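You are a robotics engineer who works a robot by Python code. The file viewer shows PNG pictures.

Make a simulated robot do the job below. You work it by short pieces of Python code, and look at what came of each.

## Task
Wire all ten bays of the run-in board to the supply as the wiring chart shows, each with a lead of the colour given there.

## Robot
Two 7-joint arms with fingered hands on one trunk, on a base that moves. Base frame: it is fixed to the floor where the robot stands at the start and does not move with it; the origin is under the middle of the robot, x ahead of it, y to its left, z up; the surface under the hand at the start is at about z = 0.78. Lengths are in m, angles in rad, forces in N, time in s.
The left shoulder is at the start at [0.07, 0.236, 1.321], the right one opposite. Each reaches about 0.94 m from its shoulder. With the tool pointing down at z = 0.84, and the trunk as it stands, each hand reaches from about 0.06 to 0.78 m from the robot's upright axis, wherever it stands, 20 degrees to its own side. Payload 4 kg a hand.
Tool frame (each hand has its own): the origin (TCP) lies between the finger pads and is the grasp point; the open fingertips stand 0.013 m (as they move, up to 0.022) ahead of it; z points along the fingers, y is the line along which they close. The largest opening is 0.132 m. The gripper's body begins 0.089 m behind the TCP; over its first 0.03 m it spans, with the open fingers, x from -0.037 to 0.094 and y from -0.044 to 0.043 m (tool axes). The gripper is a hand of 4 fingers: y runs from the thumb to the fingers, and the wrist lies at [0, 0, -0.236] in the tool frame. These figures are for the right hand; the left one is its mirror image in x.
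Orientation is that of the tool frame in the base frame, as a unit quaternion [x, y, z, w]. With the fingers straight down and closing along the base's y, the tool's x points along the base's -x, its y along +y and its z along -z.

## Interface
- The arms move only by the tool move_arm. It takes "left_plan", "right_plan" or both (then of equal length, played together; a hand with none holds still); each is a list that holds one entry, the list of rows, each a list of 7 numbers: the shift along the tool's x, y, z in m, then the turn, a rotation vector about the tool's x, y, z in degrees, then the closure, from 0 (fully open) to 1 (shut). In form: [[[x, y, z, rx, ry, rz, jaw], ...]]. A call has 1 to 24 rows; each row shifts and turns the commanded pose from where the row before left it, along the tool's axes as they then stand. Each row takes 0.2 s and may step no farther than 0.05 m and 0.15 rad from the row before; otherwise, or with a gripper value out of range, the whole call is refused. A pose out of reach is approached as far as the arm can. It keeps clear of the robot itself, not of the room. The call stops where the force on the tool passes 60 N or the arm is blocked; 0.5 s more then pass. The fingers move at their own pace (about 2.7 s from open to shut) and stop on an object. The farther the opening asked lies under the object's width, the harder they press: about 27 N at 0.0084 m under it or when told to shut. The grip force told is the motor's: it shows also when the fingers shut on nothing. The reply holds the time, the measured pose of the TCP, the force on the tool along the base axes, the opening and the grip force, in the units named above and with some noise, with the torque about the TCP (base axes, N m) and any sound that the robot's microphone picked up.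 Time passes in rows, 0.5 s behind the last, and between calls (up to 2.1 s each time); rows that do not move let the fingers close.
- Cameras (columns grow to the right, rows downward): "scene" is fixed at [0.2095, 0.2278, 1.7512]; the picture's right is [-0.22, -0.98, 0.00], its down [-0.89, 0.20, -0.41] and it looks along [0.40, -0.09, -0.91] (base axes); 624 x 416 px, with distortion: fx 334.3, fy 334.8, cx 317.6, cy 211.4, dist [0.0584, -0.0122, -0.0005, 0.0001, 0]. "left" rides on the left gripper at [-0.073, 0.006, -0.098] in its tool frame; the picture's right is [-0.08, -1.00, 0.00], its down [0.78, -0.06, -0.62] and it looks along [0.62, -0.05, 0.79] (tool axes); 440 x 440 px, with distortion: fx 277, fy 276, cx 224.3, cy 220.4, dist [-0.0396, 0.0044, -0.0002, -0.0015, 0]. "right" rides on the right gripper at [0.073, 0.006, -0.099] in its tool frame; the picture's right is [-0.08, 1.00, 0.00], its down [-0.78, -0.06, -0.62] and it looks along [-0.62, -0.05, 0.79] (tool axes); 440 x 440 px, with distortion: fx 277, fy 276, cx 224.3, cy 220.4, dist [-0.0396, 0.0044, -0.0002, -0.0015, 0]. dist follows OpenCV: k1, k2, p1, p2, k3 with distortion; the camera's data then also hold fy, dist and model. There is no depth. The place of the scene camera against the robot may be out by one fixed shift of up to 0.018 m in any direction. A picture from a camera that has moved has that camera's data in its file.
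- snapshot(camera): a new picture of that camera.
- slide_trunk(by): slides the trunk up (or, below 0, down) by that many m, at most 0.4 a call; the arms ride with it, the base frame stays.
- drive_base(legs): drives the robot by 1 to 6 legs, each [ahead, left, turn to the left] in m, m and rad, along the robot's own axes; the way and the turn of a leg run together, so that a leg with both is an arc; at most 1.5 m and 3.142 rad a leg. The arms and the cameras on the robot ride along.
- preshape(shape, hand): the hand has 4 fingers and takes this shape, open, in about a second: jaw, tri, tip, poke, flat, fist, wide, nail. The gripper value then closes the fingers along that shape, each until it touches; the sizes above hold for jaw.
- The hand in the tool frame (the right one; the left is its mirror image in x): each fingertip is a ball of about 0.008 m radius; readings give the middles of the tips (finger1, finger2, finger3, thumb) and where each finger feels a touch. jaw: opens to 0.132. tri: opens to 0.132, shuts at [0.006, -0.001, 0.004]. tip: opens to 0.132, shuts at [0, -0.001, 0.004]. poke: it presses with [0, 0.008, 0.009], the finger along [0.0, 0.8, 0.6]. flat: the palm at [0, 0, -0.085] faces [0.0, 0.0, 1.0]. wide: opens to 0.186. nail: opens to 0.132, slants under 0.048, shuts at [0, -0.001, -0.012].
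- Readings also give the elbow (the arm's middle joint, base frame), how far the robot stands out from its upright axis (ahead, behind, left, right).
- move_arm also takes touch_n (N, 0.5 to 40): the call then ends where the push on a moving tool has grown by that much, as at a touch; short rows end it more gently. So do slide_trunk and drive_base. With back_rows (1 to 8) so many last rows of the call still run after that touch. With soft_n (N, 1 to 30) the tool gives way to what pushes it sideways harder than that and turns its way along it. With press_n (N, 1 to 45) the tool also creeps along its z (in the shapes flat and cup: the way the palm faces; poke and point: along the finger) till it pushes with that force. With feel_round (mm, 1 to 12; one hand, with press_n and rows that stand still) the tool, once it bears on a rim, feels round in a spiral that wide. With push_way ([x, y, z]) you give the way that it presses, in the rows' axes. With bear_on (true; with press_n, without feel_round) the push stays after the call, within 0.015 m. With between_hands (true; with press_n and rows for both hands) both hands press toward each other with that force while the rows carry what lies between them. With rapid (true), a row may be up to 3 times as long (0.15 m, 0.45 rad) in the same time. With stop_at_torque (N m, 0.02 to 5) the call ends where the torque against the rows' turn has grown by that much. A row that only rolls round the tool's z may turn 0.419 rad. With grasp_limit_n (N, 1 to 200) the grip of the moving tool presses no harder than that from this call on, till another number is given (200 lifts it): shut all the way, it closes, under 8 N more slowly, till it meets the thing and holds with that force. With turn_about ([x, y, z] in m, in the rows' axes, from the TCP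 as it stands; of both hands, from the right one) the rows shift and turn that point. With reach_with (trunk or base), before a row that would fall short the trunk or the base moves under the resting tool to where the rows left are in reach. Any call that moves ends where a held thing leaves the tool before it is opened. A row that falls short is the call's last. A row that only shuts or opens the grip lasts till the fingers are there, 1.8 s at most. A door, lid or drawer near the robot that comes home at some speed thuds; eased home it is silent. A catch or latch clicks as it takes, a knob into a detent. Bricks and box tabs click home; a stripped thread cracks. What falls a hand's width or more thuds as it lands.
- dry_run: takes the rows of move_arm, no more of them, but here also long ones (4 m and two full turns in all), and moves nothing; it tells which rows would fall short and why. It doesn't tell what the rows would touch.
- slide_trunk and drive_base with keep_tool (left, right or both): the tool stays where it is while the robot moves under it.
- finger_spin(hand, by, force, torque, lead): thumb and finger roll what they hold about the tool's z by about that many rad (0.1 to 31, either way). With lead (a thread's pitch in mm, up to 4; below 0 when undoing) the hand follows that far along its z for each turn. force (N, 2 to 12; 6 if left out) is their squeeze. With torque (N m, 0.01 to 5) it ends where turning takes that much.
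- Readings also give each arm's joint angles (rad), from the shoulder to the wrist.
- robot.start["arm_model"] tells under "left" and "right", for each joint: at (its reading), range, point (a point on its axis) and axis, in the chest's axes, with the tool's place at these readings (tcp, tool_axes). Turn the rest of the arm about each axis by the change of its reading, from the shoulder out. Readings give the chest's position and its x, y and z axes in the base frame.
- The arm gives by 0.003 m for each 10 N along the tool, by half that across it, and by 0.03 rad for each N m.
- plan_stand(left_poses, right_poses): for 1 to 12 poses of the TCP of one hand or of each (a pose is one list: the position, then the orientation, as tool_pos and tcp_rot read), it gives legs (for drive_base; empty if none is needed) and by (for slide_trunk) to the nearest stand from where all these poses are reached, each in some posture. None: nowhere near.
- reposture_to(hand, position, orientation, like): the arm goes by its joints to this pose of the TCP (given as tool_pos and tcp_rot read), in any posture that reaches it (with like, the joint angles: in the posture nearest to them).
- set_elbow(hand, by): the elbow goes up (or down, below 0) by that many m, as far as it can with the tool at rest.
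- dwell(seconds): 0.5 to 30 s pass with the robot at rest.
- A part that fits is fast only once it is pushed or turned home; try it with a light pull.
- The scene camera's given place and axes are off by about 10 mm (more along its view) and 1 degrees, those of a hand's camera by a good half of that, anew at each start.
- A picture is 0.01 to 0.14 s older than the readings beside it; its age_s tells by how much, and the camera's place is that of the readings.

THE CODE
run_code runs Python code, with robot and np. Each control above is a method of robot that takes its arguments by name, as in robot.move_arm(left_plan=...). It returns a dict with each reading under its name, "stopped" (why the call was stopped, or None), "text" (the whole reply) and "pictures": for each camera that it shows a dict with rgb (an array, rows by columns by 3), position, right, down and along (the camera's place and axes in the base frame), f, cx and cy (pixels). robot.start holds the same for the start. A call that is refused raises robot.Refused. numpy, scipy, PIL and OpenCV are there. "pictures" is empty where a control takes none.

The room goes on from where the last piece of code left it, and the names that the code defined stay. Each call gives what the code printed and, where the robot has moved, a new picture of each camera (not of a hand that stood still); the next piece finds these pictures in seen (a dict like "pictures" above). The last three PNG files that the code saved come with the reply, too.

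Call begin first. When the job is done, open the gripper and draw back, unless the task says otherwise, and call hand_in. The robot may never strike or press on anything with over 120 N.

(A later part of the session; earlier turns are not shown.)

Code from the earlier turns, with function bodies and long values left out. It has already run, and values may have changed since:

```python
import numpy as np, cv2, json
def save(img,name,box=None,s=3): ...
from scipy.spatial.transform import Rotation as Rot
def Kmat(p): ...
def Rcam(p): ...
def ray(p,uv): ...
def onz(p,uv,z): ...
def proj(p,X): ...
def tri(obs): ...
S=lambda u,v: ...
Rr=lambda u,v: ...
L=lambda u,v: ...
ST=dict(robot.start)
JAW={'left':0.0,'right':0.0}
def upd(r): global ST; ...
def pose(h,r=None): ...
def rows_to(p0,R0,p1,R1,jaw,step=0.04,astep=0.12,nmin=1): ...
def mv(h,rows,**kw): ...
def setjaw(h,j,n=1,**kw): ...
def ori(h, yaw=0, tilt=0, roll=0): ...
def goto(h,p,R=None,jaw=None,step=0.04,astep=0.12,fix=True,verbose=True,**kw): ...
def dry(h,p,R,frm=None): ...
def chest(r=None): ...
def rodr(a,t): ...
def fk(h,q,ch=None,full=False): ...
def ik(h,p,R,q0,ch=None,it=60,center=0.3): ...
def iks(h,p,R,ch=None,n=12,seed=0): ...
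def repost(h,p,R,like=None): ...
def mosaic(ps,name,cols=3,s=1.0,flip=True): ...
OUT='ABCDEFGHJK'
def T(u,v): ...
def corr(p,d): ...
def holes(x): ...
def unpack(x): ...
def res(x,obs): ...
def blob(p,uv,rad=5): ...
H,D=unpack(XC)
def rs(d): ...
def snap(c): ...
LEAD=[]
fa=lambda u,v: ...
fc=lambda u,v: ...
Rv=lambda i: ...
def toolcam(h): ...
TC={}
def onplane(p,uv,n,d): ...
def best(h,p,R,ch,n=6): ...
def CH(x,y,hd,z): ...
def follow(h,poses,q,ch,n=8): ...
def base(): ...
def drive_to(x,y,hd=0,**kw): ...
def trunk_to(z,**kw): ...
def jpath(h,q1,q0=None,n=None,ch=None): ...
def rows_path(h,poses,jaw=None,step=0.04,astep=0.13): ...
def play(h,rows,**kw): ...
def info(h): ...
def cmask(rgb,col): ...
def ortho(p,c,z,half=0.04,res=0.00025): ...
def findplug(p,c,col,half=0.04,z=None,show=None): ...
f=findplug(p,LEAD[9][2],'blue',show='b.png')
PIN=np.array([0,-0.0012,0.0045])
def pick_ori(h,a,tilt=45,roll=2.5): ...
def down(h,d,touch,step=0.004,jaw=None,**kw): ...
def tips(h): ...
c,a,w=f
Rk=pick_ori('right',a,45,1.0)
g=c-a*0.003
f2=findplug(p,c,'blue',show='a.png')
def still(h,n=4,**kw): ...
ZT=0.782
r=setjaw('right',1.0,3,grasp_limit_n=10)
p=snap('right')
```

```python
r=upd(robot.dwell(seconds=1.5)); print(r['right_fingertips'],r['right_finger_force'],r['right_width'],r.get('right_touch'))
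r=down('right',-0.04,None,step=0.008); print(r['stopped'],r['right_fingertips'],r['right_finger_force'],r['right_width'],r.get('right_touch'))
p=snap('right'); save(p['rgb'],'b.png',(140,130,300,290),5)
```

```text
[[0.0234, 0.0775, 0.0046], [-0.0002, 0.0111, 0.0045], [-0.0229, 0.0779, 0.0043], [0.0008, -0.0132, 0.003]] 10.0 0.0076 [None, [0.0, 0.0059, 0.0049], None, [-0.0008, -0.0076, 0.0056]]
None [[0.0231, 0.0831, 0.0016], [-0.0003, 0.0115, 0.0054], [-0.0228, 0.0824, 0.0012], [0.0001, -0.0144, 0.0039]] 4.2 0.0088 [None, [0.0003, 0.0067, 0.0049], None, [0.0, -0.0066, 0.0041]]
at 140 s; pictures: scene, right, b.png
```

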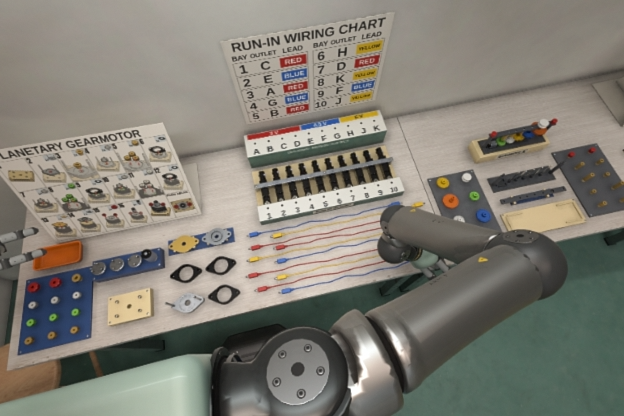

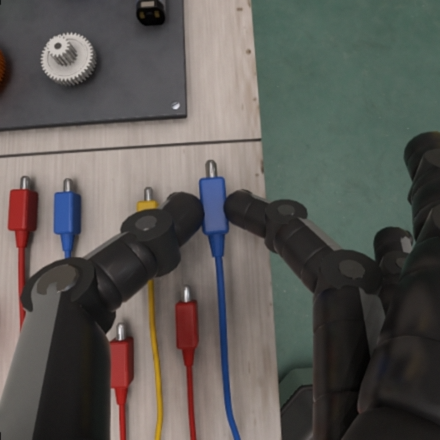

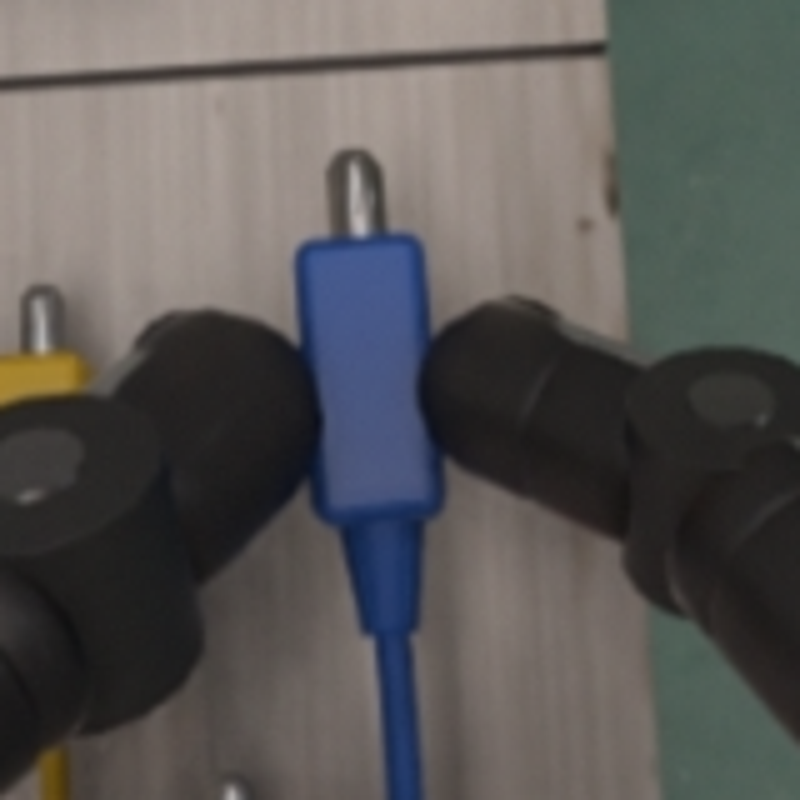

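```python
def gs(h): print(ST['time_s'],np.array(ST[h+'_fingertips']).ravel(),ST[h+'_finger_force'],ST[h+'_width'],ST.get(h+'_touch'))
for i in range(4):
    upd(robot.dwell(seconds=1.0)); gs('right')
for i in range(2):
    setjaw('right',1.0,3); gs('right')
p=snap('right'); save(p['rgb'],'b.png',(140,130,300,290),5)
```

```text
140.8 [ 0.0231  0.0843  0.0005 -0.0003  0.0115  0.0054 -0.0225  0.0836  0.0004  0.0001 -0.0144  0.0039] 4.7 0.0088 [None, [-0.0005, 0.0056, 0.0048], None, [-0.0004, -0.0064, 0.0043]]
141.8 [ 0.0231  0.0843  0.0005 -0.0003  0.0115  0.0054 -0.0225  0.0836  0.0004  0.0001 -0.0144  0.0039] 4.1 0.0088 [None, [-0.0002, 0.0066, 0.0045], None, [-0.0001, -0.0063, 0.003]]
142.8 [ 0.0231  0.0843  0.0005 -0.0003  0.0115  0.0054 -0.0225  0.0836  0.0004  0.0001 -0.0144  0.0039] 4.6 0.0088 [None, [0.0, 0.0057, 0.0051], None, [0.0004, -0.0059, 0.0036]]
143.8 [ 0.0231  0.0843  0.0005 -0.0003  0.0115  0.0054 -0.0225  0.0836  0.0004  0.0001 -0.0144  0.0039] 4.5 0.0088 [None, [0.0005, 0.0059, 0.0051], None, [-0.0002, -0.0065, 0.0034]]
144.4 [ 0.0231  0.0843  0.0005 -0.0003  0.0115  0.0054 -0.0225  0.0836  0.0004  0.0001 -0.0144  0.0039] 4.8 0.0088 [None, [-0.0002, 0.0061, 0.005], None, [-0.0004, -0.0061, 0.0045]]
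145.1 [ 0.0231  0.0843  0.0005 -0.0003  0.0115  0.0054 -0.0225  0.0836  0.0004  0.0001 -0.0144  0.0039] 4.7 0.0088 [None, [-0.0003, 0.0063, 0.0053], None, [0.0003, -0.0059, 0.0042]]
at 145 s; pictures: scene, b.png
```

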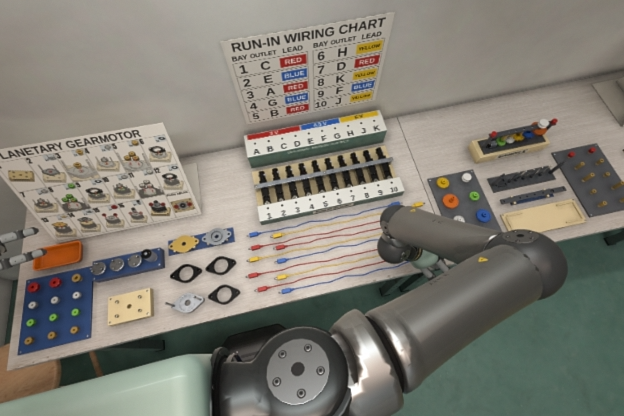

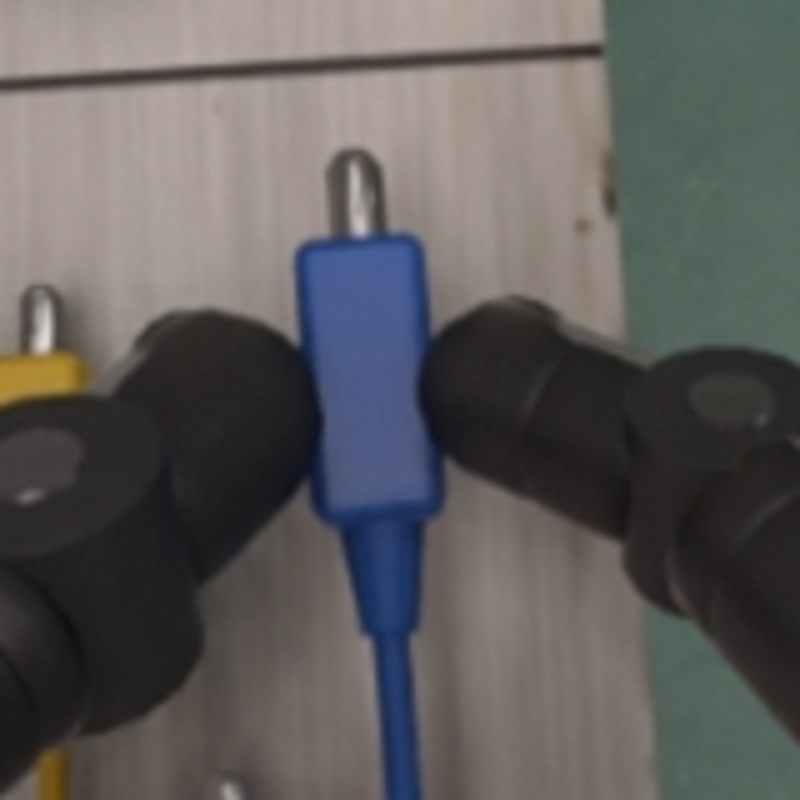

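```python
down('right',0.02,None,step=0.008); gs('right')
ims=[]
for lim in [12,18]:
    r=setjaw('right',1.0,5,grasp_limit_n=lim); gs('right')
    for i in range(2): upd(robot.dwell(seconds=1.5)); gs('right')
    ims.append(snap('right')['rgb'][130:290,140:300])
print(r['text'][-400:])
save(np.hstack(ims),'b.png',None,4)
```

```text
146.1 [ 0.0231  0.0843  0.0005 -0.0003  0.0115  0.0054 -0.0225  0.0836  0.0004  0.0001 -0.0144  0.0039] 4.3 0.0088 [None, [0.0004, 0.0068, 0.0056], None, [0.0001, -0.0057, 0.0029]]
147.2 [ 0.0226  0.0813  0.0028  0.0001  0.0104  0.0049 -0.0226  0.0808  0.0029 -0.0009 -0.0143  0.0041] 5.2 0.0075 [None, [0.0007, 0.0057, 0.0047], None, [-0.0001, -0.0058, 0.0043]]
148.7 [ 0.0226  0.0813  0.0028  0.0001  0.0104  0.0049 -0.0226  0.0808  0.0029 -0.0009 -0.0143  0.0041] 5.1 0.0075 [None, [-0.0004, 0.0059, 0.0058], None, [-0.0001, -0.007, 0.0047]]
150.2 [ 0.0226  0.0813  0.0028  0.0001  0.0104  0.0049 -0.0226  0.0808  0.0029 -0.0009 -0.0143  0.0041] 5.7 0.0075 [None, [0.0001, 0.006, 0.0049], None, [0.0004, -0.006, 0.0049]]
151.3 [ 0.0224  0.0785  0.0043  0.0001  0.0104  0.0049 -0.0225  0.0772  0.0035  0.     -0.0128  0.0029] 8.0 0.0079 [None, [-0.0004, 0.0063, 0.0049], None, [-0.0001, -0.0063, 0.0037]]
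152.8 [ 0.0224  0.0785  0.0043  0.0001  0.0104  0.0049 -0.0225  0.0772  0.0035  0.     -0.0128  0.0029] 8.1 0.0079 [None, [0.0005, 0.0058, 0.0055], None, [0.0002, -0.0066, 0.0038]]
154.3 [ 0.0224  0.0785  0.0043  0.0001  0.0104  0.0049 -0.0225  0.0772  0.0035  0.     -0.0128  0.0029] 8.1 0.0079 [None, [-0.0005, 0.006, 0.0059], None, [0.0, -0.0061, 0.0042]]
3, -1.986, 1.738, -1.115, -0.958, -0.991]
right_elbow: [0.2642, -0.0706, 1.2692]
right joints allow a turn about the tool's z of: [4.014, -2.094]
trunk travel left (down, up): [-0.814, 0.126]
robot x, y, heading: [0.0994, 0.4973, 0.006]
stands out: [0.48, 0.288, 0.652, 0.681]
chest position: [0.1004, 0.4958, 1.3346]
chest axes: [[1.0, 0.009, -0.0019], [-0.009, 1.0, 0.0003], [0.0019, -0.0003, 1.0]]
at 154 s; pictures: scene, right, b.png
```

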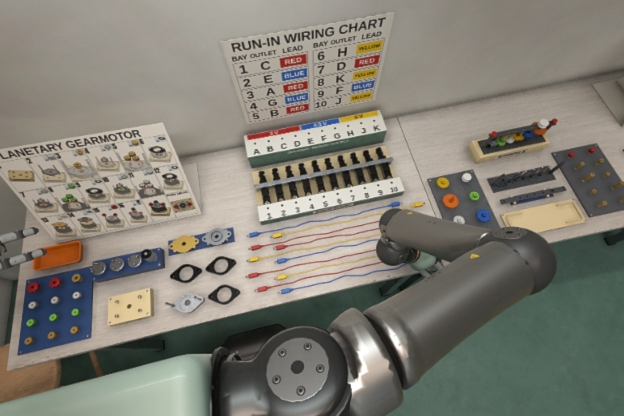

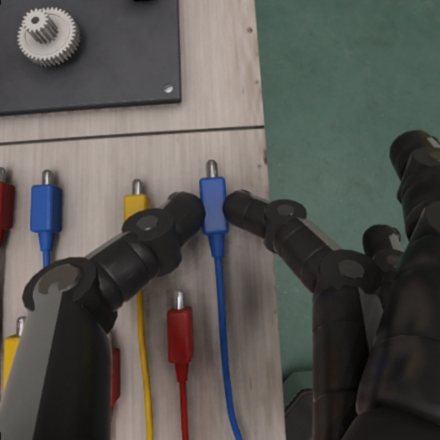

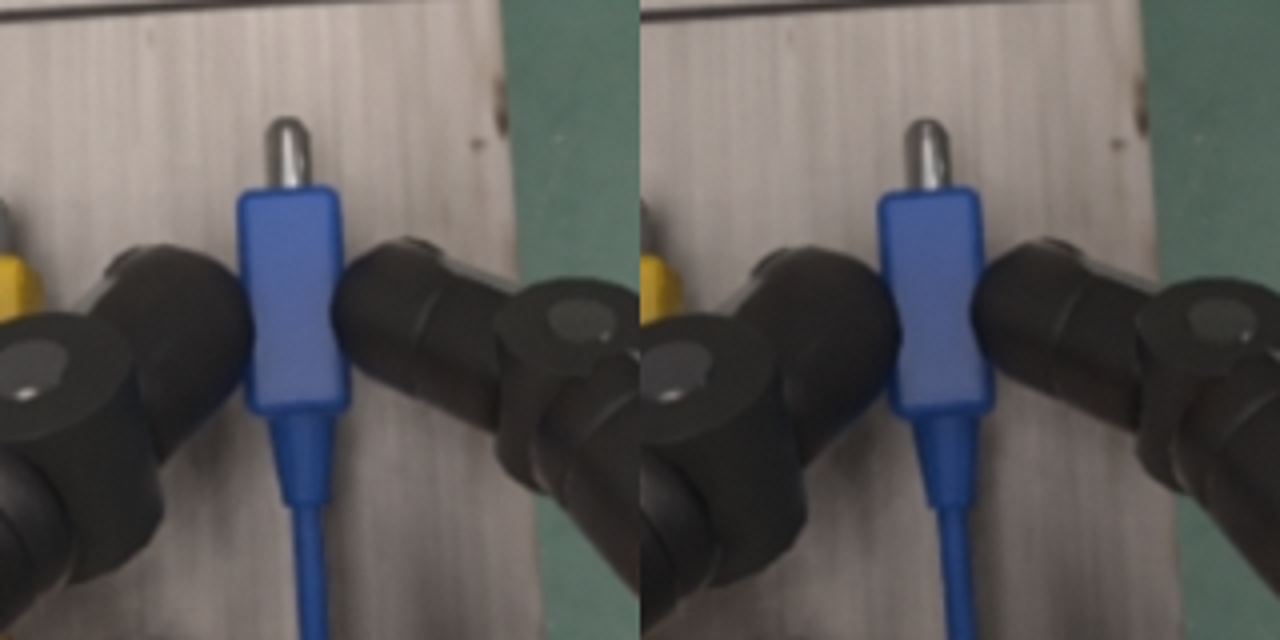

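```python
ims=[]
for lim in [26,200]:
    r=setjaw('right',1.0,5,grasp_limit_n=lim); gs('right')
    for i in range(2): upd(robot.dwell(seconds=1.5)); gs('right')
    ims.append(snap('right')['rgb'][130:290,140:300])
save(np.hstack(ims),'b.png',None,4)
```

```text
155.4 [ 0.0224  0.0785  0.0043  0.0001  0.0104  0.0049 -0.0225  0.0772  0.0035  0.     -0.0128  0.0029] 11.2 0.008 [None, [-0.0006, 0.0056, 0.0049], None, [-0.0001, -0.0059, 0.0041]]
156.9 [ 0.0224  0.0785  0.0043  0.0001  0.0104  0.0049 -0.0225  0.0772  0.0035  0.     -0.0128  0.0029] 11.9 0.008 [None, [-0.0003, 0.0056, 0.0052], None, [-0.0001, -0.0065, 0.0045]]
158.4 [ 0.0224  0.0785  0.0043  0.0001  0.0104  0.0049 -0.0225  0.0772  0.0035  0.     -0.0128  0.0029] 11.5 0.008 [None, [0.0001, 0.0057, 0.0047], None, [0.0, -0.0065, 0.004]]
159.5 [ 0.0224  0.0785  0.0043  0.0001  0.0104  0.0049 -0.0225  0.0772  0.0035  0.0005 -0.0125  0.0037] 12.3 0.0072 [None, [0.0003, 0.006, 0.0054], None, [-0.0006, -0.0064, 0.0046]]
161.0 [ 0.0224  0.0785  0.0043  0.0001  0.0104  0.0049 -0.0225  0.0772  0.0035  0.0005 -0.0125  0.0037] 12.2 0.0072 [None, [0.0002, 0.0064, 0.0045], None, [0.0003, -0.0058, 0.0041]]
162.5 [ 0.0224  0.0785  0.0043  0.0001  0.0104  0.0049 -0.0225  0.0772  0.0035  0.0005 -0.0125  0.0037] 12.8 0.0072 [None, [-0.0004, 0.0059, 0.0049], None, [-0.0007, -0.0056, 0.0029]]
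at 163 s; pictures: scene, b.png
```

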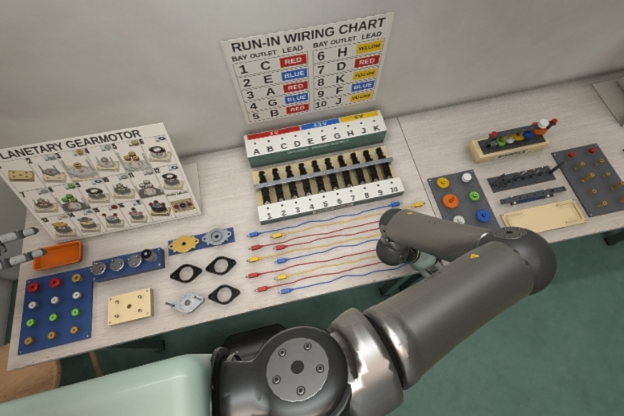

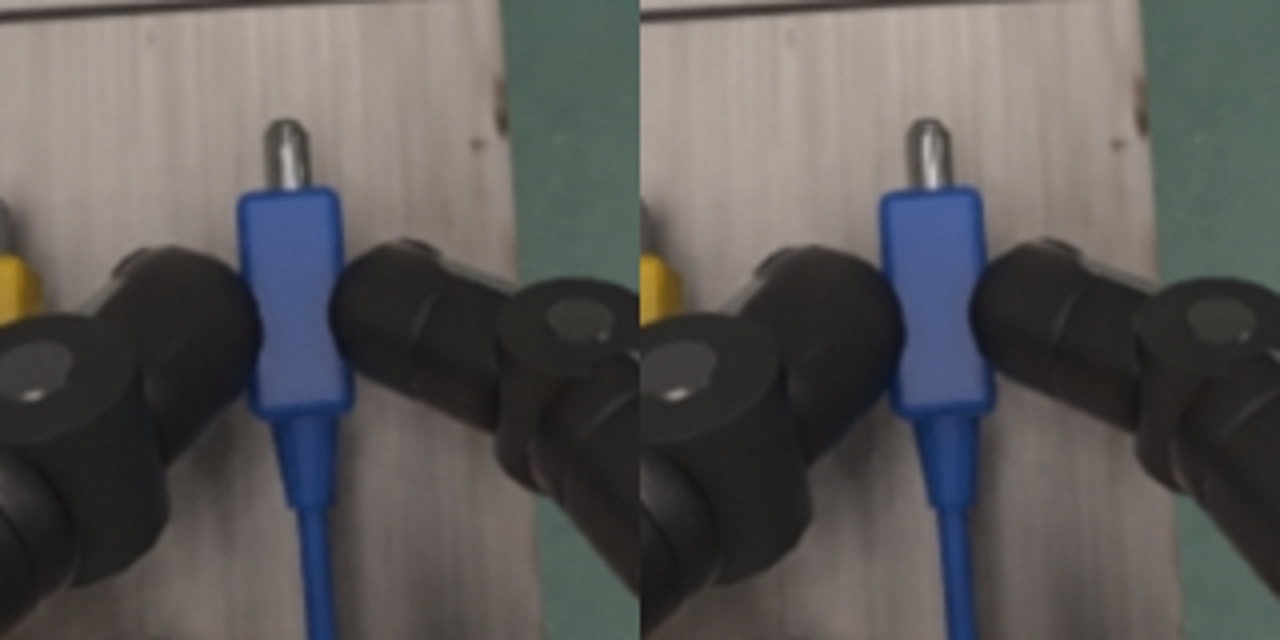

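```python
import itertools
CHART={1:('C','red'),2:('E','blue'),3:('A','red'),4:('G','blue'),5:('B','red'),6:('H','yellow'),7:('D','red'),8:('K','yellow'),9:('F','blue'),10:('J','yellow')}
seq=[LEAD[i][0] for i in range(9,-1,-1)]; print(seq)
byc={c:[b for b in CHART if CHART[b][1]==c] for c in ['red','blue','yellow']}
resu=[]
for pr in itertools.permutations(byc['red']):
  for pb in itertools.permutations(byc['blue']):
    for py in itertools.permutations(byc['yellow']):
        its={'red':iter(pr),'blue':iter(pb),'yellow':iter(py)}; order=[next(its[c]) for c in seq]
        fb=set();fo=set();cost=0;pl=[]
        for b in order:
            o=OUT.index(CHART[b][0])+1
            cR=(b+1 in fb)*1.0+(o-1 in fo)*1.2; cL=(b-1 in fb)*1.0+(o+1 in fo)*1.2
            cost+=min(cR,cL); pl.append('%d%s:%s'%(b,CHART[b][0],('R' if cR<cL else 'L' if cL<cR else '*')+('!' if min(cR,cL) else ''))); fb.add(b);fo.add(o)
        resu.append((cost,pl))
resu.sort(key=lambda x:x[0])
for x in resu[:25]: print(x)
```

```text
['blue', 'red', 'yellow', 'red', 'blue', 'yellow', 'red', 'red', 'yellow', 'blue']
(4.4, ['2E:*', '1C:L', '10J:*', '5B:R', '9F:L', '6H:R', '3A:R', '7D:R!', '8K:L!', '4G:*!'])
(4.4, ['2E:*', '1C:L', '10J:*', '5B:R', '9F:L', '8K:L', '3A:R', '7D:L!', '6H:R!', '4G:*!'])
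(4.4, ['9F:*', '1C:*', '8K:L', '5B:R', '2E:R', '10J:R', '3A:R', '7D:L!', '6H:R!', '4G:*!'])
(4.4, ['9F:*', '1C:*', '10J:R', '5B:R', '2E:R', '6H:R', '3A:R', '7D:R!', '8K:L!', '4G:*!'])
(4.4, ['9F:*', '1C:*', '10J:R', '5B:R', '2E:R', '8K:L', '3A:R', '7D:L!', '6H:R!', '4G:*!'])
(4.4, ['2E:*', '1C:L', '10J:*', '5B:R', '9F:L', '6H:R', '7D:R!', '3A:R', '8K:L!', '4G:*!'])
(4.4, ['2E:*', '1C:L', '10J:*', '5B:R', '9F:L', '8K:L', '7D:L!', '3A:R', '6H:R!', '4G:*!'])
(4.4, ['9F:*', '1C:*', '8K:L', '5B:R', '2E:R', '10J:R', '7D:L!', '3A:R', '6H:R!', '4G:*!'])
(4.4, ['9F:*', '1C:*', '10J:R', '5B:R', '2E:R', '6H:R', '7D:R!', '3A:R', '8K:L!', '4G:*!'])
(4.4, ['9F:*', '1C:*', '10J:R', '5B:R', '2E:R', '8K:L', '7D:L!', '3A:R', '6H:R!', '4G:*!'])
(4.4, ['9F:*', '1C:*', '8K:L', '7D:L', '2E:R!', '10J:R', '5B:R', '3A:R', '6H:R!', '4G:*!'])
(4.4, ['2E:*', '3A:R', '10J:*', '5B:L', '9F:L', '6H:R', '1C:L', '7D:R!', '8K:L!', '4G:*!'])
(4.4, ['2E:*', '3A:R', '10J:*', '5B:L', '9F:L', '8K:L', '1C:L', '7D:L!', '6H:R!', '4G:*!'])
(4.4, ['2E:*', '3A:R', '10J:*', '5B:L', '9F:L', '6H:R', '7D:R', '1C:L!', '8K:L!', '4G:*!'])
(4.4, ['2E:*', '5B:*', '10J:*', '1C:L', '9F:L', '6H:R', '3A:R', '7D:R!', '8K:L!', '4G:*!'])
(4.4, ['2E:*', '5B:*', '10J:*', '1C:L', '9F:L', '8K:L', '3A:R', '7D:L!', '6H:R!', '4G:*!'])
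(4.4, ['9F:*', '5B:*', '8K:L', '1C:L', '2E:R', '10J:R', '3A:R', '7D:L!', '6H:R!', '4G:*!'])
(4.4, ['9F:*', '5B:*', '10J:R', '1C:L', '2E:R', '6H:R', '3A:R', '7D:R!', '8K:L!', '4G:*!'])
(4.4, ['9F:*', '5B:*', '10J:R', '1C:L', '2E:R', '8K:L', '3A:R', '7D:L!', '6H:R!', '4G:*!'])
(4.4, ['2E:*', '5B:*', '10J:*', '1C:L', '9F:L', '6H:R', '7D:R!', '3A:R', '8K:L!', '4G:*!'])
(4.4, ['2E:*', '5B:*', '10J:*', '1C:L', '9F:L', '8K:L', '7D:L!', '3A:R', '6H:R!', '4G:*!'])
(4.4, ['9F:*', '5B:*', '8K:L', '1C:L', '2E:R', '10J:R', '7D:L!', '3A:R', '6H:R!', '4G:*!'])
(4.4, ['9F:*', '5B:*', '10J:R', '1C:L', '2E:R', '6H:R', '7D:R!', '3A:R', '8K:L!', '4G:*!'])
(4.4, ['9F:*', '5B:*', '10J:R', '1C:L', '2E:R', '8K:L', '7D:L!', '3A:R', '6H:R!', '4G:*!'])
(4.4, ['2E:*', '5B:*', '10J:*', '3A:R', '9F:L', '6H:R', '1C:L', '7D:R!', '8K:L!', '4G:*!'])
at 163 s; pictures: none, as the robot has not moved
```

```python
G={}
pk=np.array([0.3849,-0.1499,0.7945]); Rq=Rot.from_quat([0.657,-0.649,0.263,0.278])
G['right']=dict(c=Rq.inv().apply(np.array([0.3855,-0.1568,0.788])-pk),a=Rq.inv().apply([0,-1,0]))
print(G)
def ins_ori(h,yaw):
    a=G[h]['a']; s=1 if h=='right' else -1
    tau=np.degrees(np.arctan2(s*a[0],a[2])); R=ori(h,yaw,-tau); aw=R.apply(a)
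    ax=np.cross(aw,[0,0,-1]); return Rot.from_rotvec(ax)*R
def tip_t(h): return G[h]['c']+G[h]['a']*0.0225
Ri=ins_ori('right',35); tgt=H['2']+[0,0,0.06]-Ri.apply(tip_t('right')); print(tgt)
path=[([0.39,-0.13,0.86],pose('right')[1]),([0.43,-0.05,0.92],ori('right',85,20)),([0.50,0.03,0.94],ori('right',65,-15)),([0.58,0.14,0.93],ori('right',40,-40)),(tgt,Ri)]
print(robot.dry_run(right_plan=[rows_path('right',path,step=0.3,astep=0.8)])['text'])
```

```text
{'right': {'c': array([ 0.0003, -0.0007,  0.0095]), 'a': array([0.7071, 0.0023, 0.7072])}}
[0.6317 0.251  0.9056]
every row is in reach
right fingertips at the last pose, as now bent (base frame): [[0.578, 0.306, 0.888], [0.63, 0.26, 0.904], [0.604, 0.324, 0.921], [0.643, 0.24, 0.905]]
at 163 s; pictures: scene
```

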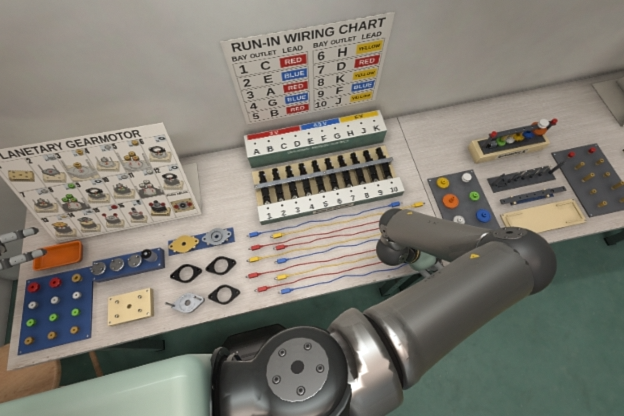

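```python
r=play('right',rows_path('right',path[:3],step=0.02,astep=0.08)); info('right')
p=snap('scene'); save(p['rgb'],'a.png',(220,110,460,310),4)
```

```text
right [0.5037, 0.0279, 0.9417] q [1.323, 1.592, -1.614, 1.869, -1.114, 0.122, -0.855] el [0.1961, -0.0841, 1.3281] F [-0.1, 0.2, 0.2] w 0.0072 grip 12.1
at 167 s; pictures: scene, right, a.png
```

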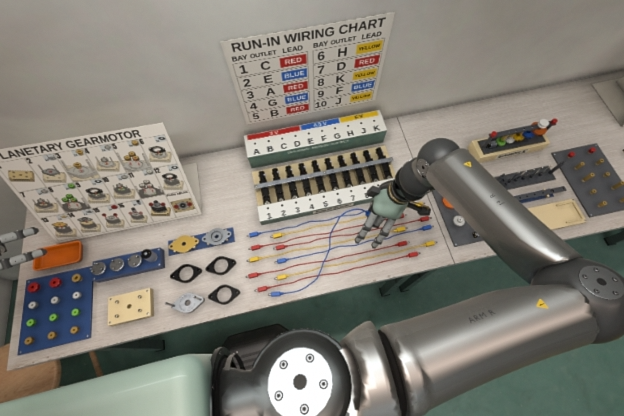

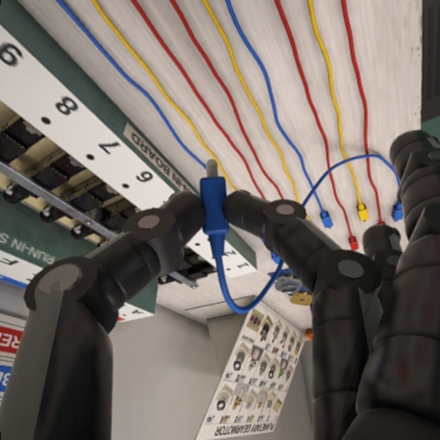

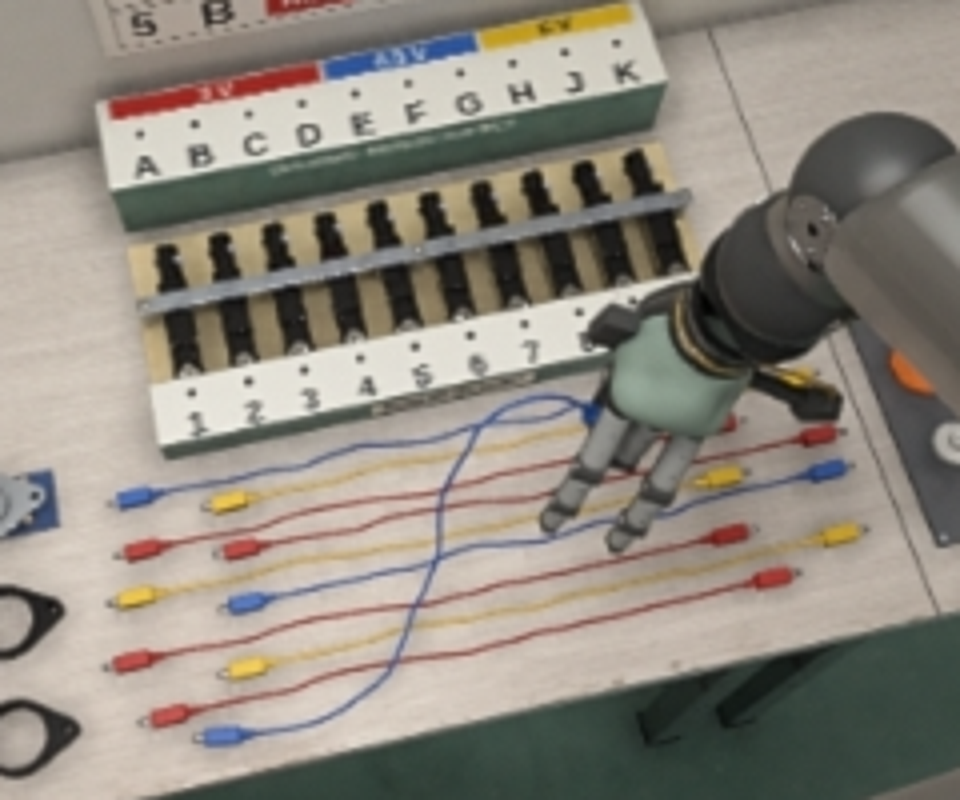

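```python
ims=[]
for pt in [([0.58,0.07,0.95],ori('right',45,-35)),([0.63,0.15,0.96],Ri)]:
    r=play('right',rows_path('right',[pt],step=0.02,astep=0.08)); info('right')
    ims.append(snap('scene')['rgb'][110:320,200:440])
save(np.hstack(ims),'a.png',None,3.5)
```

```text
right [0.5773, 0.0716, 0.9494] q [1.248, 1.611, -1.672, 1.876, -0.632, 0.201, -0.51] el [0.1906, -0.0854, 1.3264] F [-0.1, -0.1, 0.2] w 0.0072 grip 12.1
right [0.6285, 0.1508, 0.9619] q [1.18, 1.522, -1.691, 2.007, -0.333, -0.049, -0.279] el [0.2156, -0.0817, 1.3117] F [-0.8, -0.4, 0.2] w 0.0072 grip 11.7
at 170 s; pictures: scene, right, a.png
```

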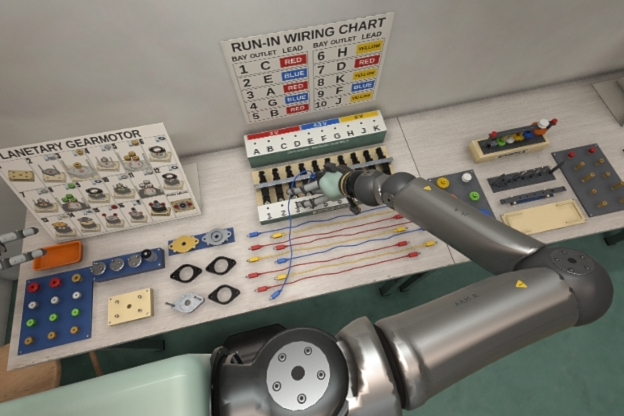

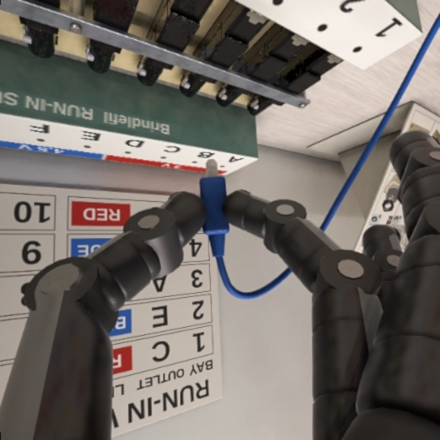

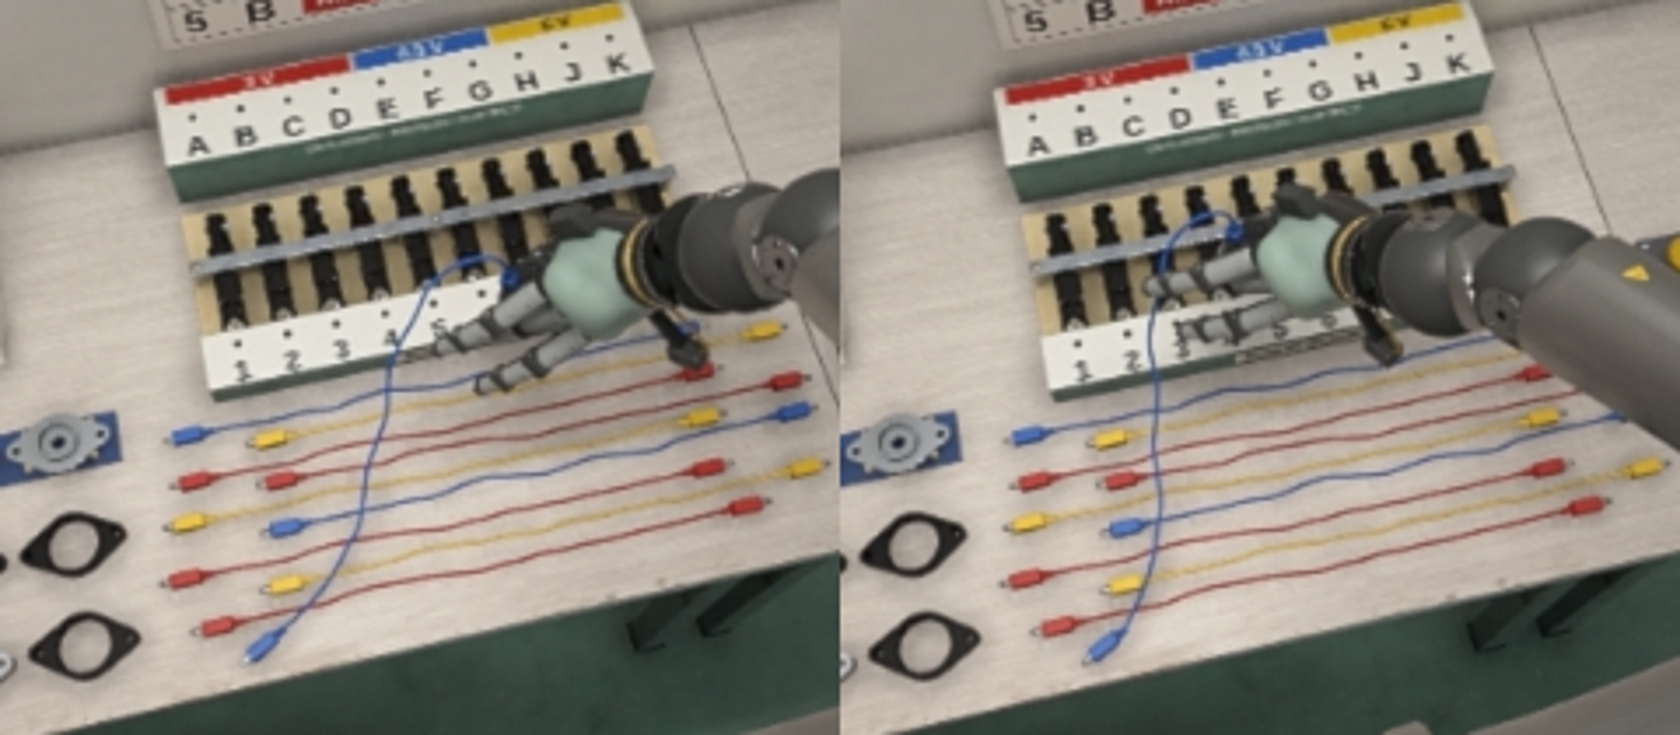

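```python
ims=[]
def freeplug(col,box):
    p=snap('scene'); m=cmask(p['rgb'],col).astype(np.uint8); x0,y0,x1,y1=box
    return p
for pt in [([0.63,0.11,0.93],Ri),([0.63,0.11,0.895],Ri),([0.63,0.18,0.895],Ri)]:
    r=play('right',rows_path('right',[pt],step=0.012,astep=0.08)); info('right')
    ims.append(snap('scene')['rgb'][160:320,220:370])
save(np.hstack(ims),'a.png',None,4)
```

```text
right [0.6307, 0.1082, 0.9268] q [1.117, 1.51, -1.719, 1.866, -0.248, 0.068, -0.353] el [0.2185, -0.0817, 1.3074] F [0.9, 0.6, -1.2] w 0.0072 grip 11.7
right [0.6295, 0.1105, 0.8962] q [1.063, 1.454, -1.744, 1.803, -0.18, 0.077, -0.37] el [0.2364, -0.0787, 1.2955] F [1.1, -0.4, -0.2] w 0.0072 grip 12.0
right [0.6302, 0.1792, 0.894] q [1.031, 1.381, -1.723, 1.922, -0.161, -0.12, -0.332] el [0.2512, -0.0724, 1.2799] F [0.5, 0.3, -1.4] w 0.0072 grip 12.3
at 174 s; pictures: scene, right, a.png
```

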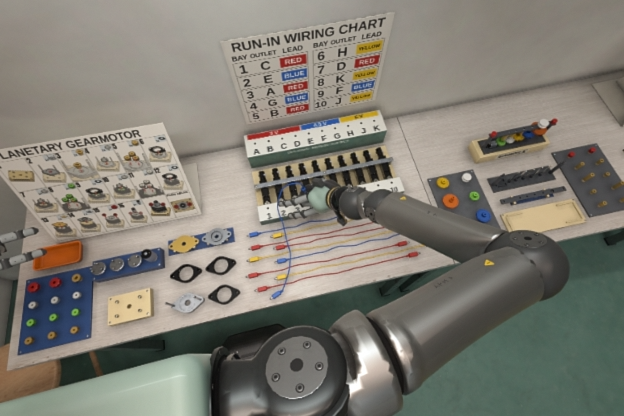

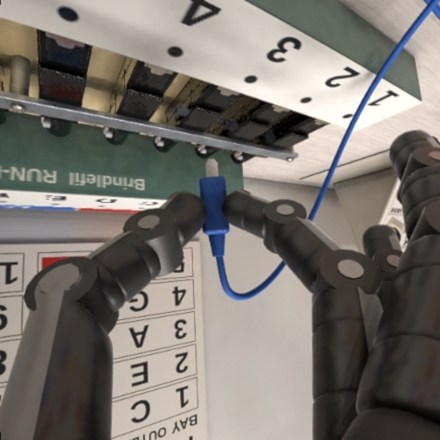

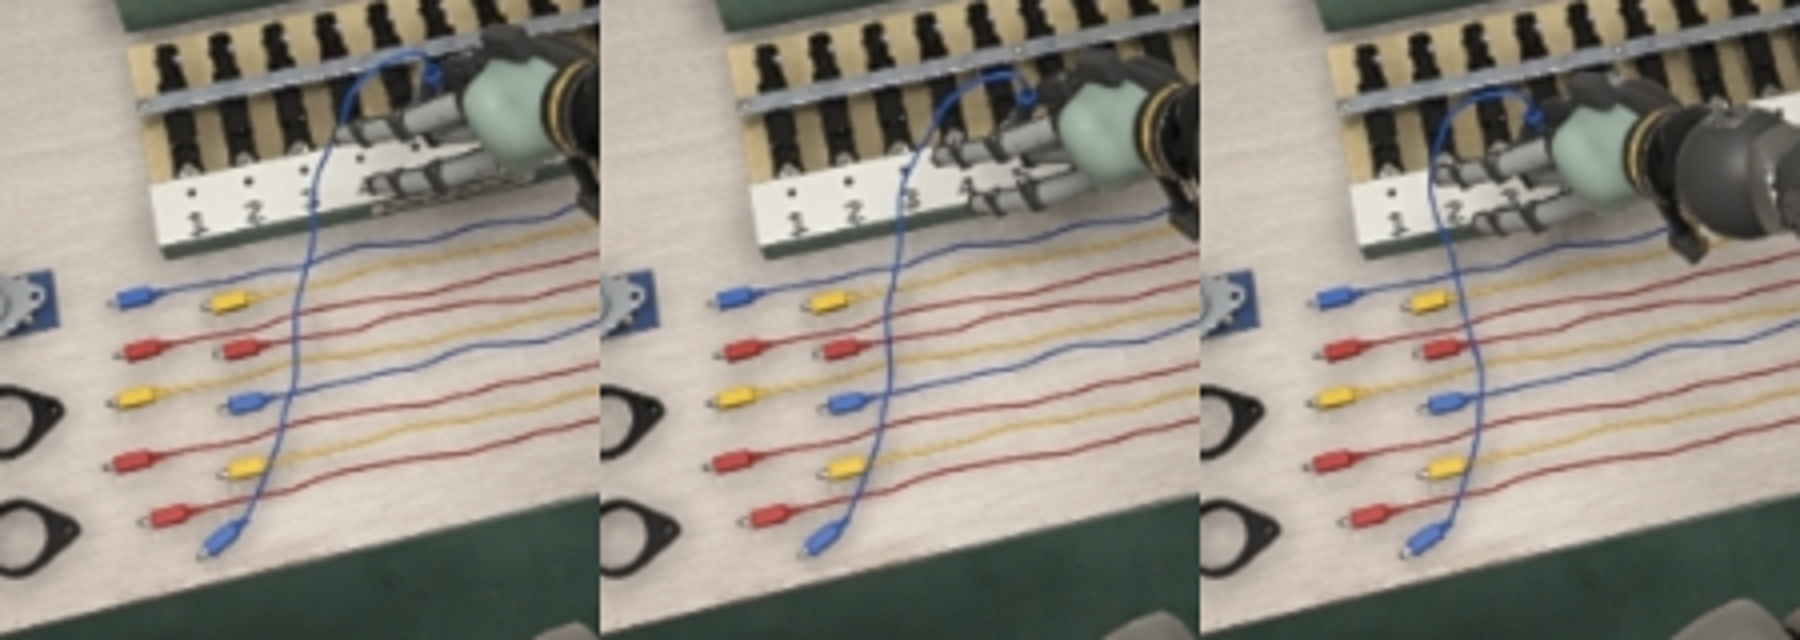

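```python
tgt=H['2']+[0,0,0.02]-Ri.apply(tip_t('right'))
goto('right',tgt+[0,0,0.02],Ri,step=0.012); goto('right',tgt,Ri,step=0.01)
setjaw('left',0.3)
path=[([0.60,0.62,1.04],ori('left',-45,-30)),([0.68,0.45,0.93],ori('left',-90,-25))]
print(robot.dry_run(left_plan=[rows_path('left',path,step=0.3,astep=0.8)])['text'])
r=play('left',rows_path('left',path)); info('left')
upd(robot.dwell(seconds=0.5))
pl=snap('left'); pr=snap('right')
def mark(p,pts,box=None,s=4,flip=True,col=(0,255,0)):
    im=p['rgb']; 
    if box is None:
        c=proj(p,np.mean(pts,0))[0]; x0,y0=int(np.clip(c[0]-80,0,im.shape[1]-160)),int(np.clip(c[1]-80,0,im.shape[0]-160)); box=(x0,y0,x0+160,y0+160)
    im=cv2.resize(im[box[1]:box[3],box[0]:box[2]],None,fx=s,fy=s,interpolation=cv2.INTER_CUBIC)
    for X in pts:
        uv=(proj(p,X)[0]-box[:2]+.5)*s; cv2.drawMarker(im,(int(uv[0]),int(uv[1])),col,cv2.MARKER_CROSS,8,1)
    return im[::-1,::-1].copy() if flip else im
def plugw(h):
    p,R=pose(h); return p+R.apply(G[h]['c']),R.apply(G[h]['a'])
c,a=plugw('right'); pts=[c+a*0.0225,c+a*0.013,c-a*0.013,H['2'],H['1'],H['3']]
save(np.hstack([mark(pl,pts,s=5),mark(pr,pts,s=5)]),'a.png',None,1)
```

```text
right at [0.632  0.2519 0.8866] err 0.0013 0.006 q [1.033, 1.251, -1.754, 1.981, -0.133, -0.302, -0.293] F [-0.7, -0.2, -0.5]
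right at [0.6305 0.2503 0.8657] err 0.0014 0.006 q [0.997, 1.22, -1.765, 1.929, -0.093, -0.286, -0.321] F [-0.1, -0.6, -0.1]
every row is in reach
left fingertips at the last pose, as now bent (base frame): [[0.578, 0.476, 0.932], [0.626, 0.448, 0.926], [0.577, 0.435, 0.952], [0.735, 0.448, 0.928]]
left [0.6769, 0.4494, 0.9289] q [1.351, 0.279, -1.602, 1.297, -1.058, 0.061, -0.593] el [0.5001, 0.8002, 1.261] F [-0.4, 0.9, 0.4] w 0.0921 grip 0.0
at 184 s; pictures: scene, right, left, a.png
```

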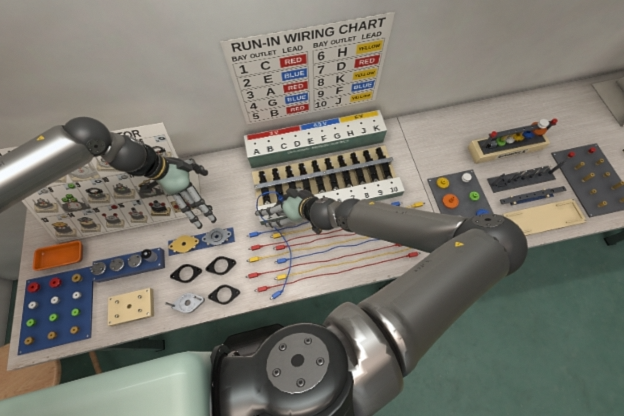

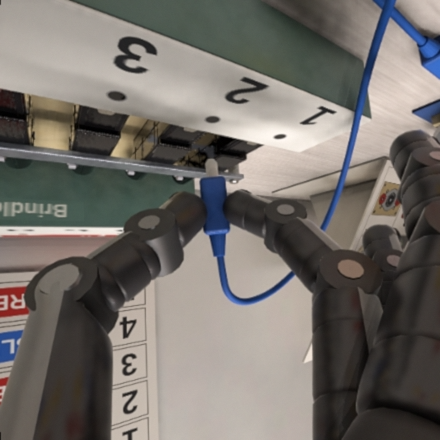

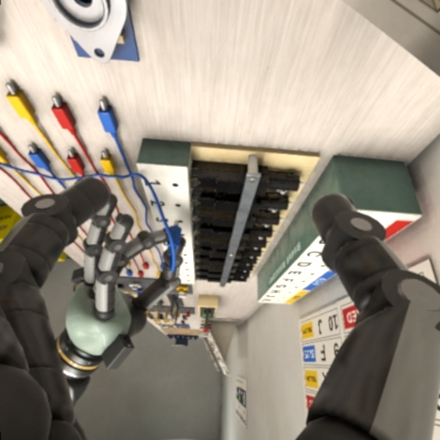

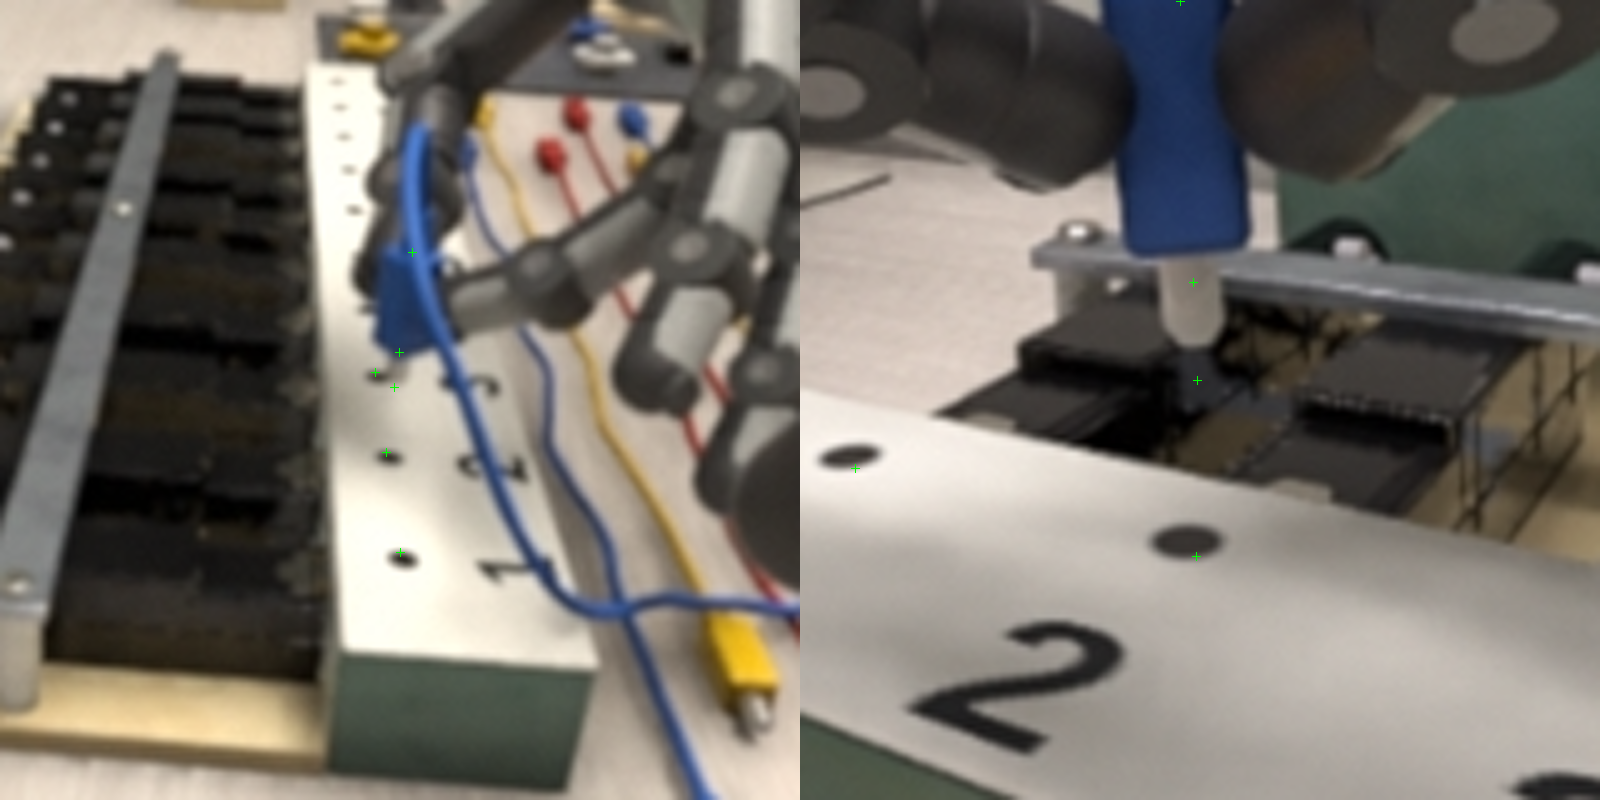

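```python
def inhand(h,p,col,tau=45,depth=0.0035,show=None):
    # plug pose in the tool frame from the hand's own camera, given its pitch and its depth behind the pinch
    s=1 if h=='right' else -1; t=np.radians(tau); a0=np.array([s*np.sin(t),0,np.cos(t)]); n=np.array([-s*np.cos(t),0,np.sin(t)]); b0=np.array([0,1.,0])
    res=0.0002; gs_=np.arange(-0.03,0.036,res); gt=np.arange(-0.02,0.02,res)
    def rect(dep):
        X=PIN+n*dep+gs_[:,None,None]*a0+gt[None,:,None]*b0
        uv=proj(TC[h],X.reshape(-1,3)).reshape(len(gs_),len(gt),2).astype(np.float32)
        return cv2.remap(p['rgb'],uv[...,0],uv[...,1],cv2.INTER_CUBIC)
    im=rect(depth-0.004); m=cmask(im,col)
    if col=='blue':
        f=im.astype(float); m=(f[...,2]-f[...,0])>0.35*f[...,2]+5
    nn,l,st,ce=cv2.connectedComponentsWithStats(cv2.morphologyEx(m.astype(np.uint8),cv2.MORPH_OPEN,np.ones((9,9))))
    i0=np.searchsorted(gs_,0.0); li=np.bincount(l[i0-20:i0+40,80:120].ravel()[l[i0-20:i0+40,80:120].ravel()>0]).argmax(); m=l==li
    w=m.sum(1)*res; cen=(m*gt).sum(1)/np.maximum(m.sum(1),1)
    big=np.where(w>0.0065)[0]; front=gs_[big.max()]
    A=(gs_>front-0.007)&(gs_<front-0.002); B=(gs_>front-0.035)&(gs_<front-0.029)&(w>0.002)
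    sA,tA=gs_[A].mean(),cen[A].mean()
    sl=(tA-cen[B].mean())/(sA-gs_[B].mean()) if B.sum()>5 else 0
    a=(a0+sl*b0)/np.hypot(1,sl); fr=PIN+n*(depth-0.004)+front*a0+(tA+sl*(front-sA))*b0
    c=fr+n*0.004-a*0.013
    if show:
        v=im.copy(); v[m^(cv2.erode(m.astype(np.uint8),np.ones((3,3)))>0)]=(0,255,0); save(v,show,None,2)
    print('inhand front %.4f lat %.4f slope %.3f width %.4f'%(front,tA,sl,w[A].mean()))
    return dict(c=c,a=a,front=front)
g=inhand('right',pr,'blue',show='b.png'); print(g,G['right']); G['right']=g
Ri=ins_ori('right',35)
tgt=H['2']+[0,0,0.004]-Ri.apply(tip_t('right'))
goto('right',tgt,Ri,step=0.005); upd(robot.dwell(seconds=0.5))
def look(h,k,name='a.png',s=6,half=60):
    o='left' if h=='right' else 'right'
    pl=snap(o); pr=snap(h); c,a=plugw(h); pts=[c+a*0.0225,c+a*0.013,c-a*0.013,H[k]]; ims=[]
    for p in (pl,pr):
        cc=proj(p,H[k]+[0,0,0.01])[0]; x0,y0=[int(np.clip(v-half,0,440-2*half)) for v in cc]
        ims.append(mark(p,pts,(x0,y0,x0+2*half,y0+2*half),s))
    save(np.hstack(ims),name,None,1); print('tip-hole',c+a*0.0225-H[k],'axis',a); return pl,pr
pl,pr=look('right','2')
```

```text
inhand front 0.0142 lat 0.0002 slope -0.045 width 0.0104
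{'c': array([-0.0016, -0.0006,  0.0078]), 'a': array([ 0.7064, -0.0445,  0.7064]), 'front': np.float64(0.014199999999999734)} {'c': array([ 0.0003, -0.0007,  0.0095]), 'a': array([0.7071, 0.0023, 0.7072])}
right at [0.6344 0.2493 0.8465] err 0.0030 0.004 q [0.96, 1.182, -1.766, 1.85, -0.056, -0.211, -0.305] F [0.6, -0.6, 0.0]
tip-hole [ 0.0025 -0.0015  0.0034] axis [ 0.002   0.0029 -1.    ]
at 186 s; pictures: scene, right, b.png, a.png
```

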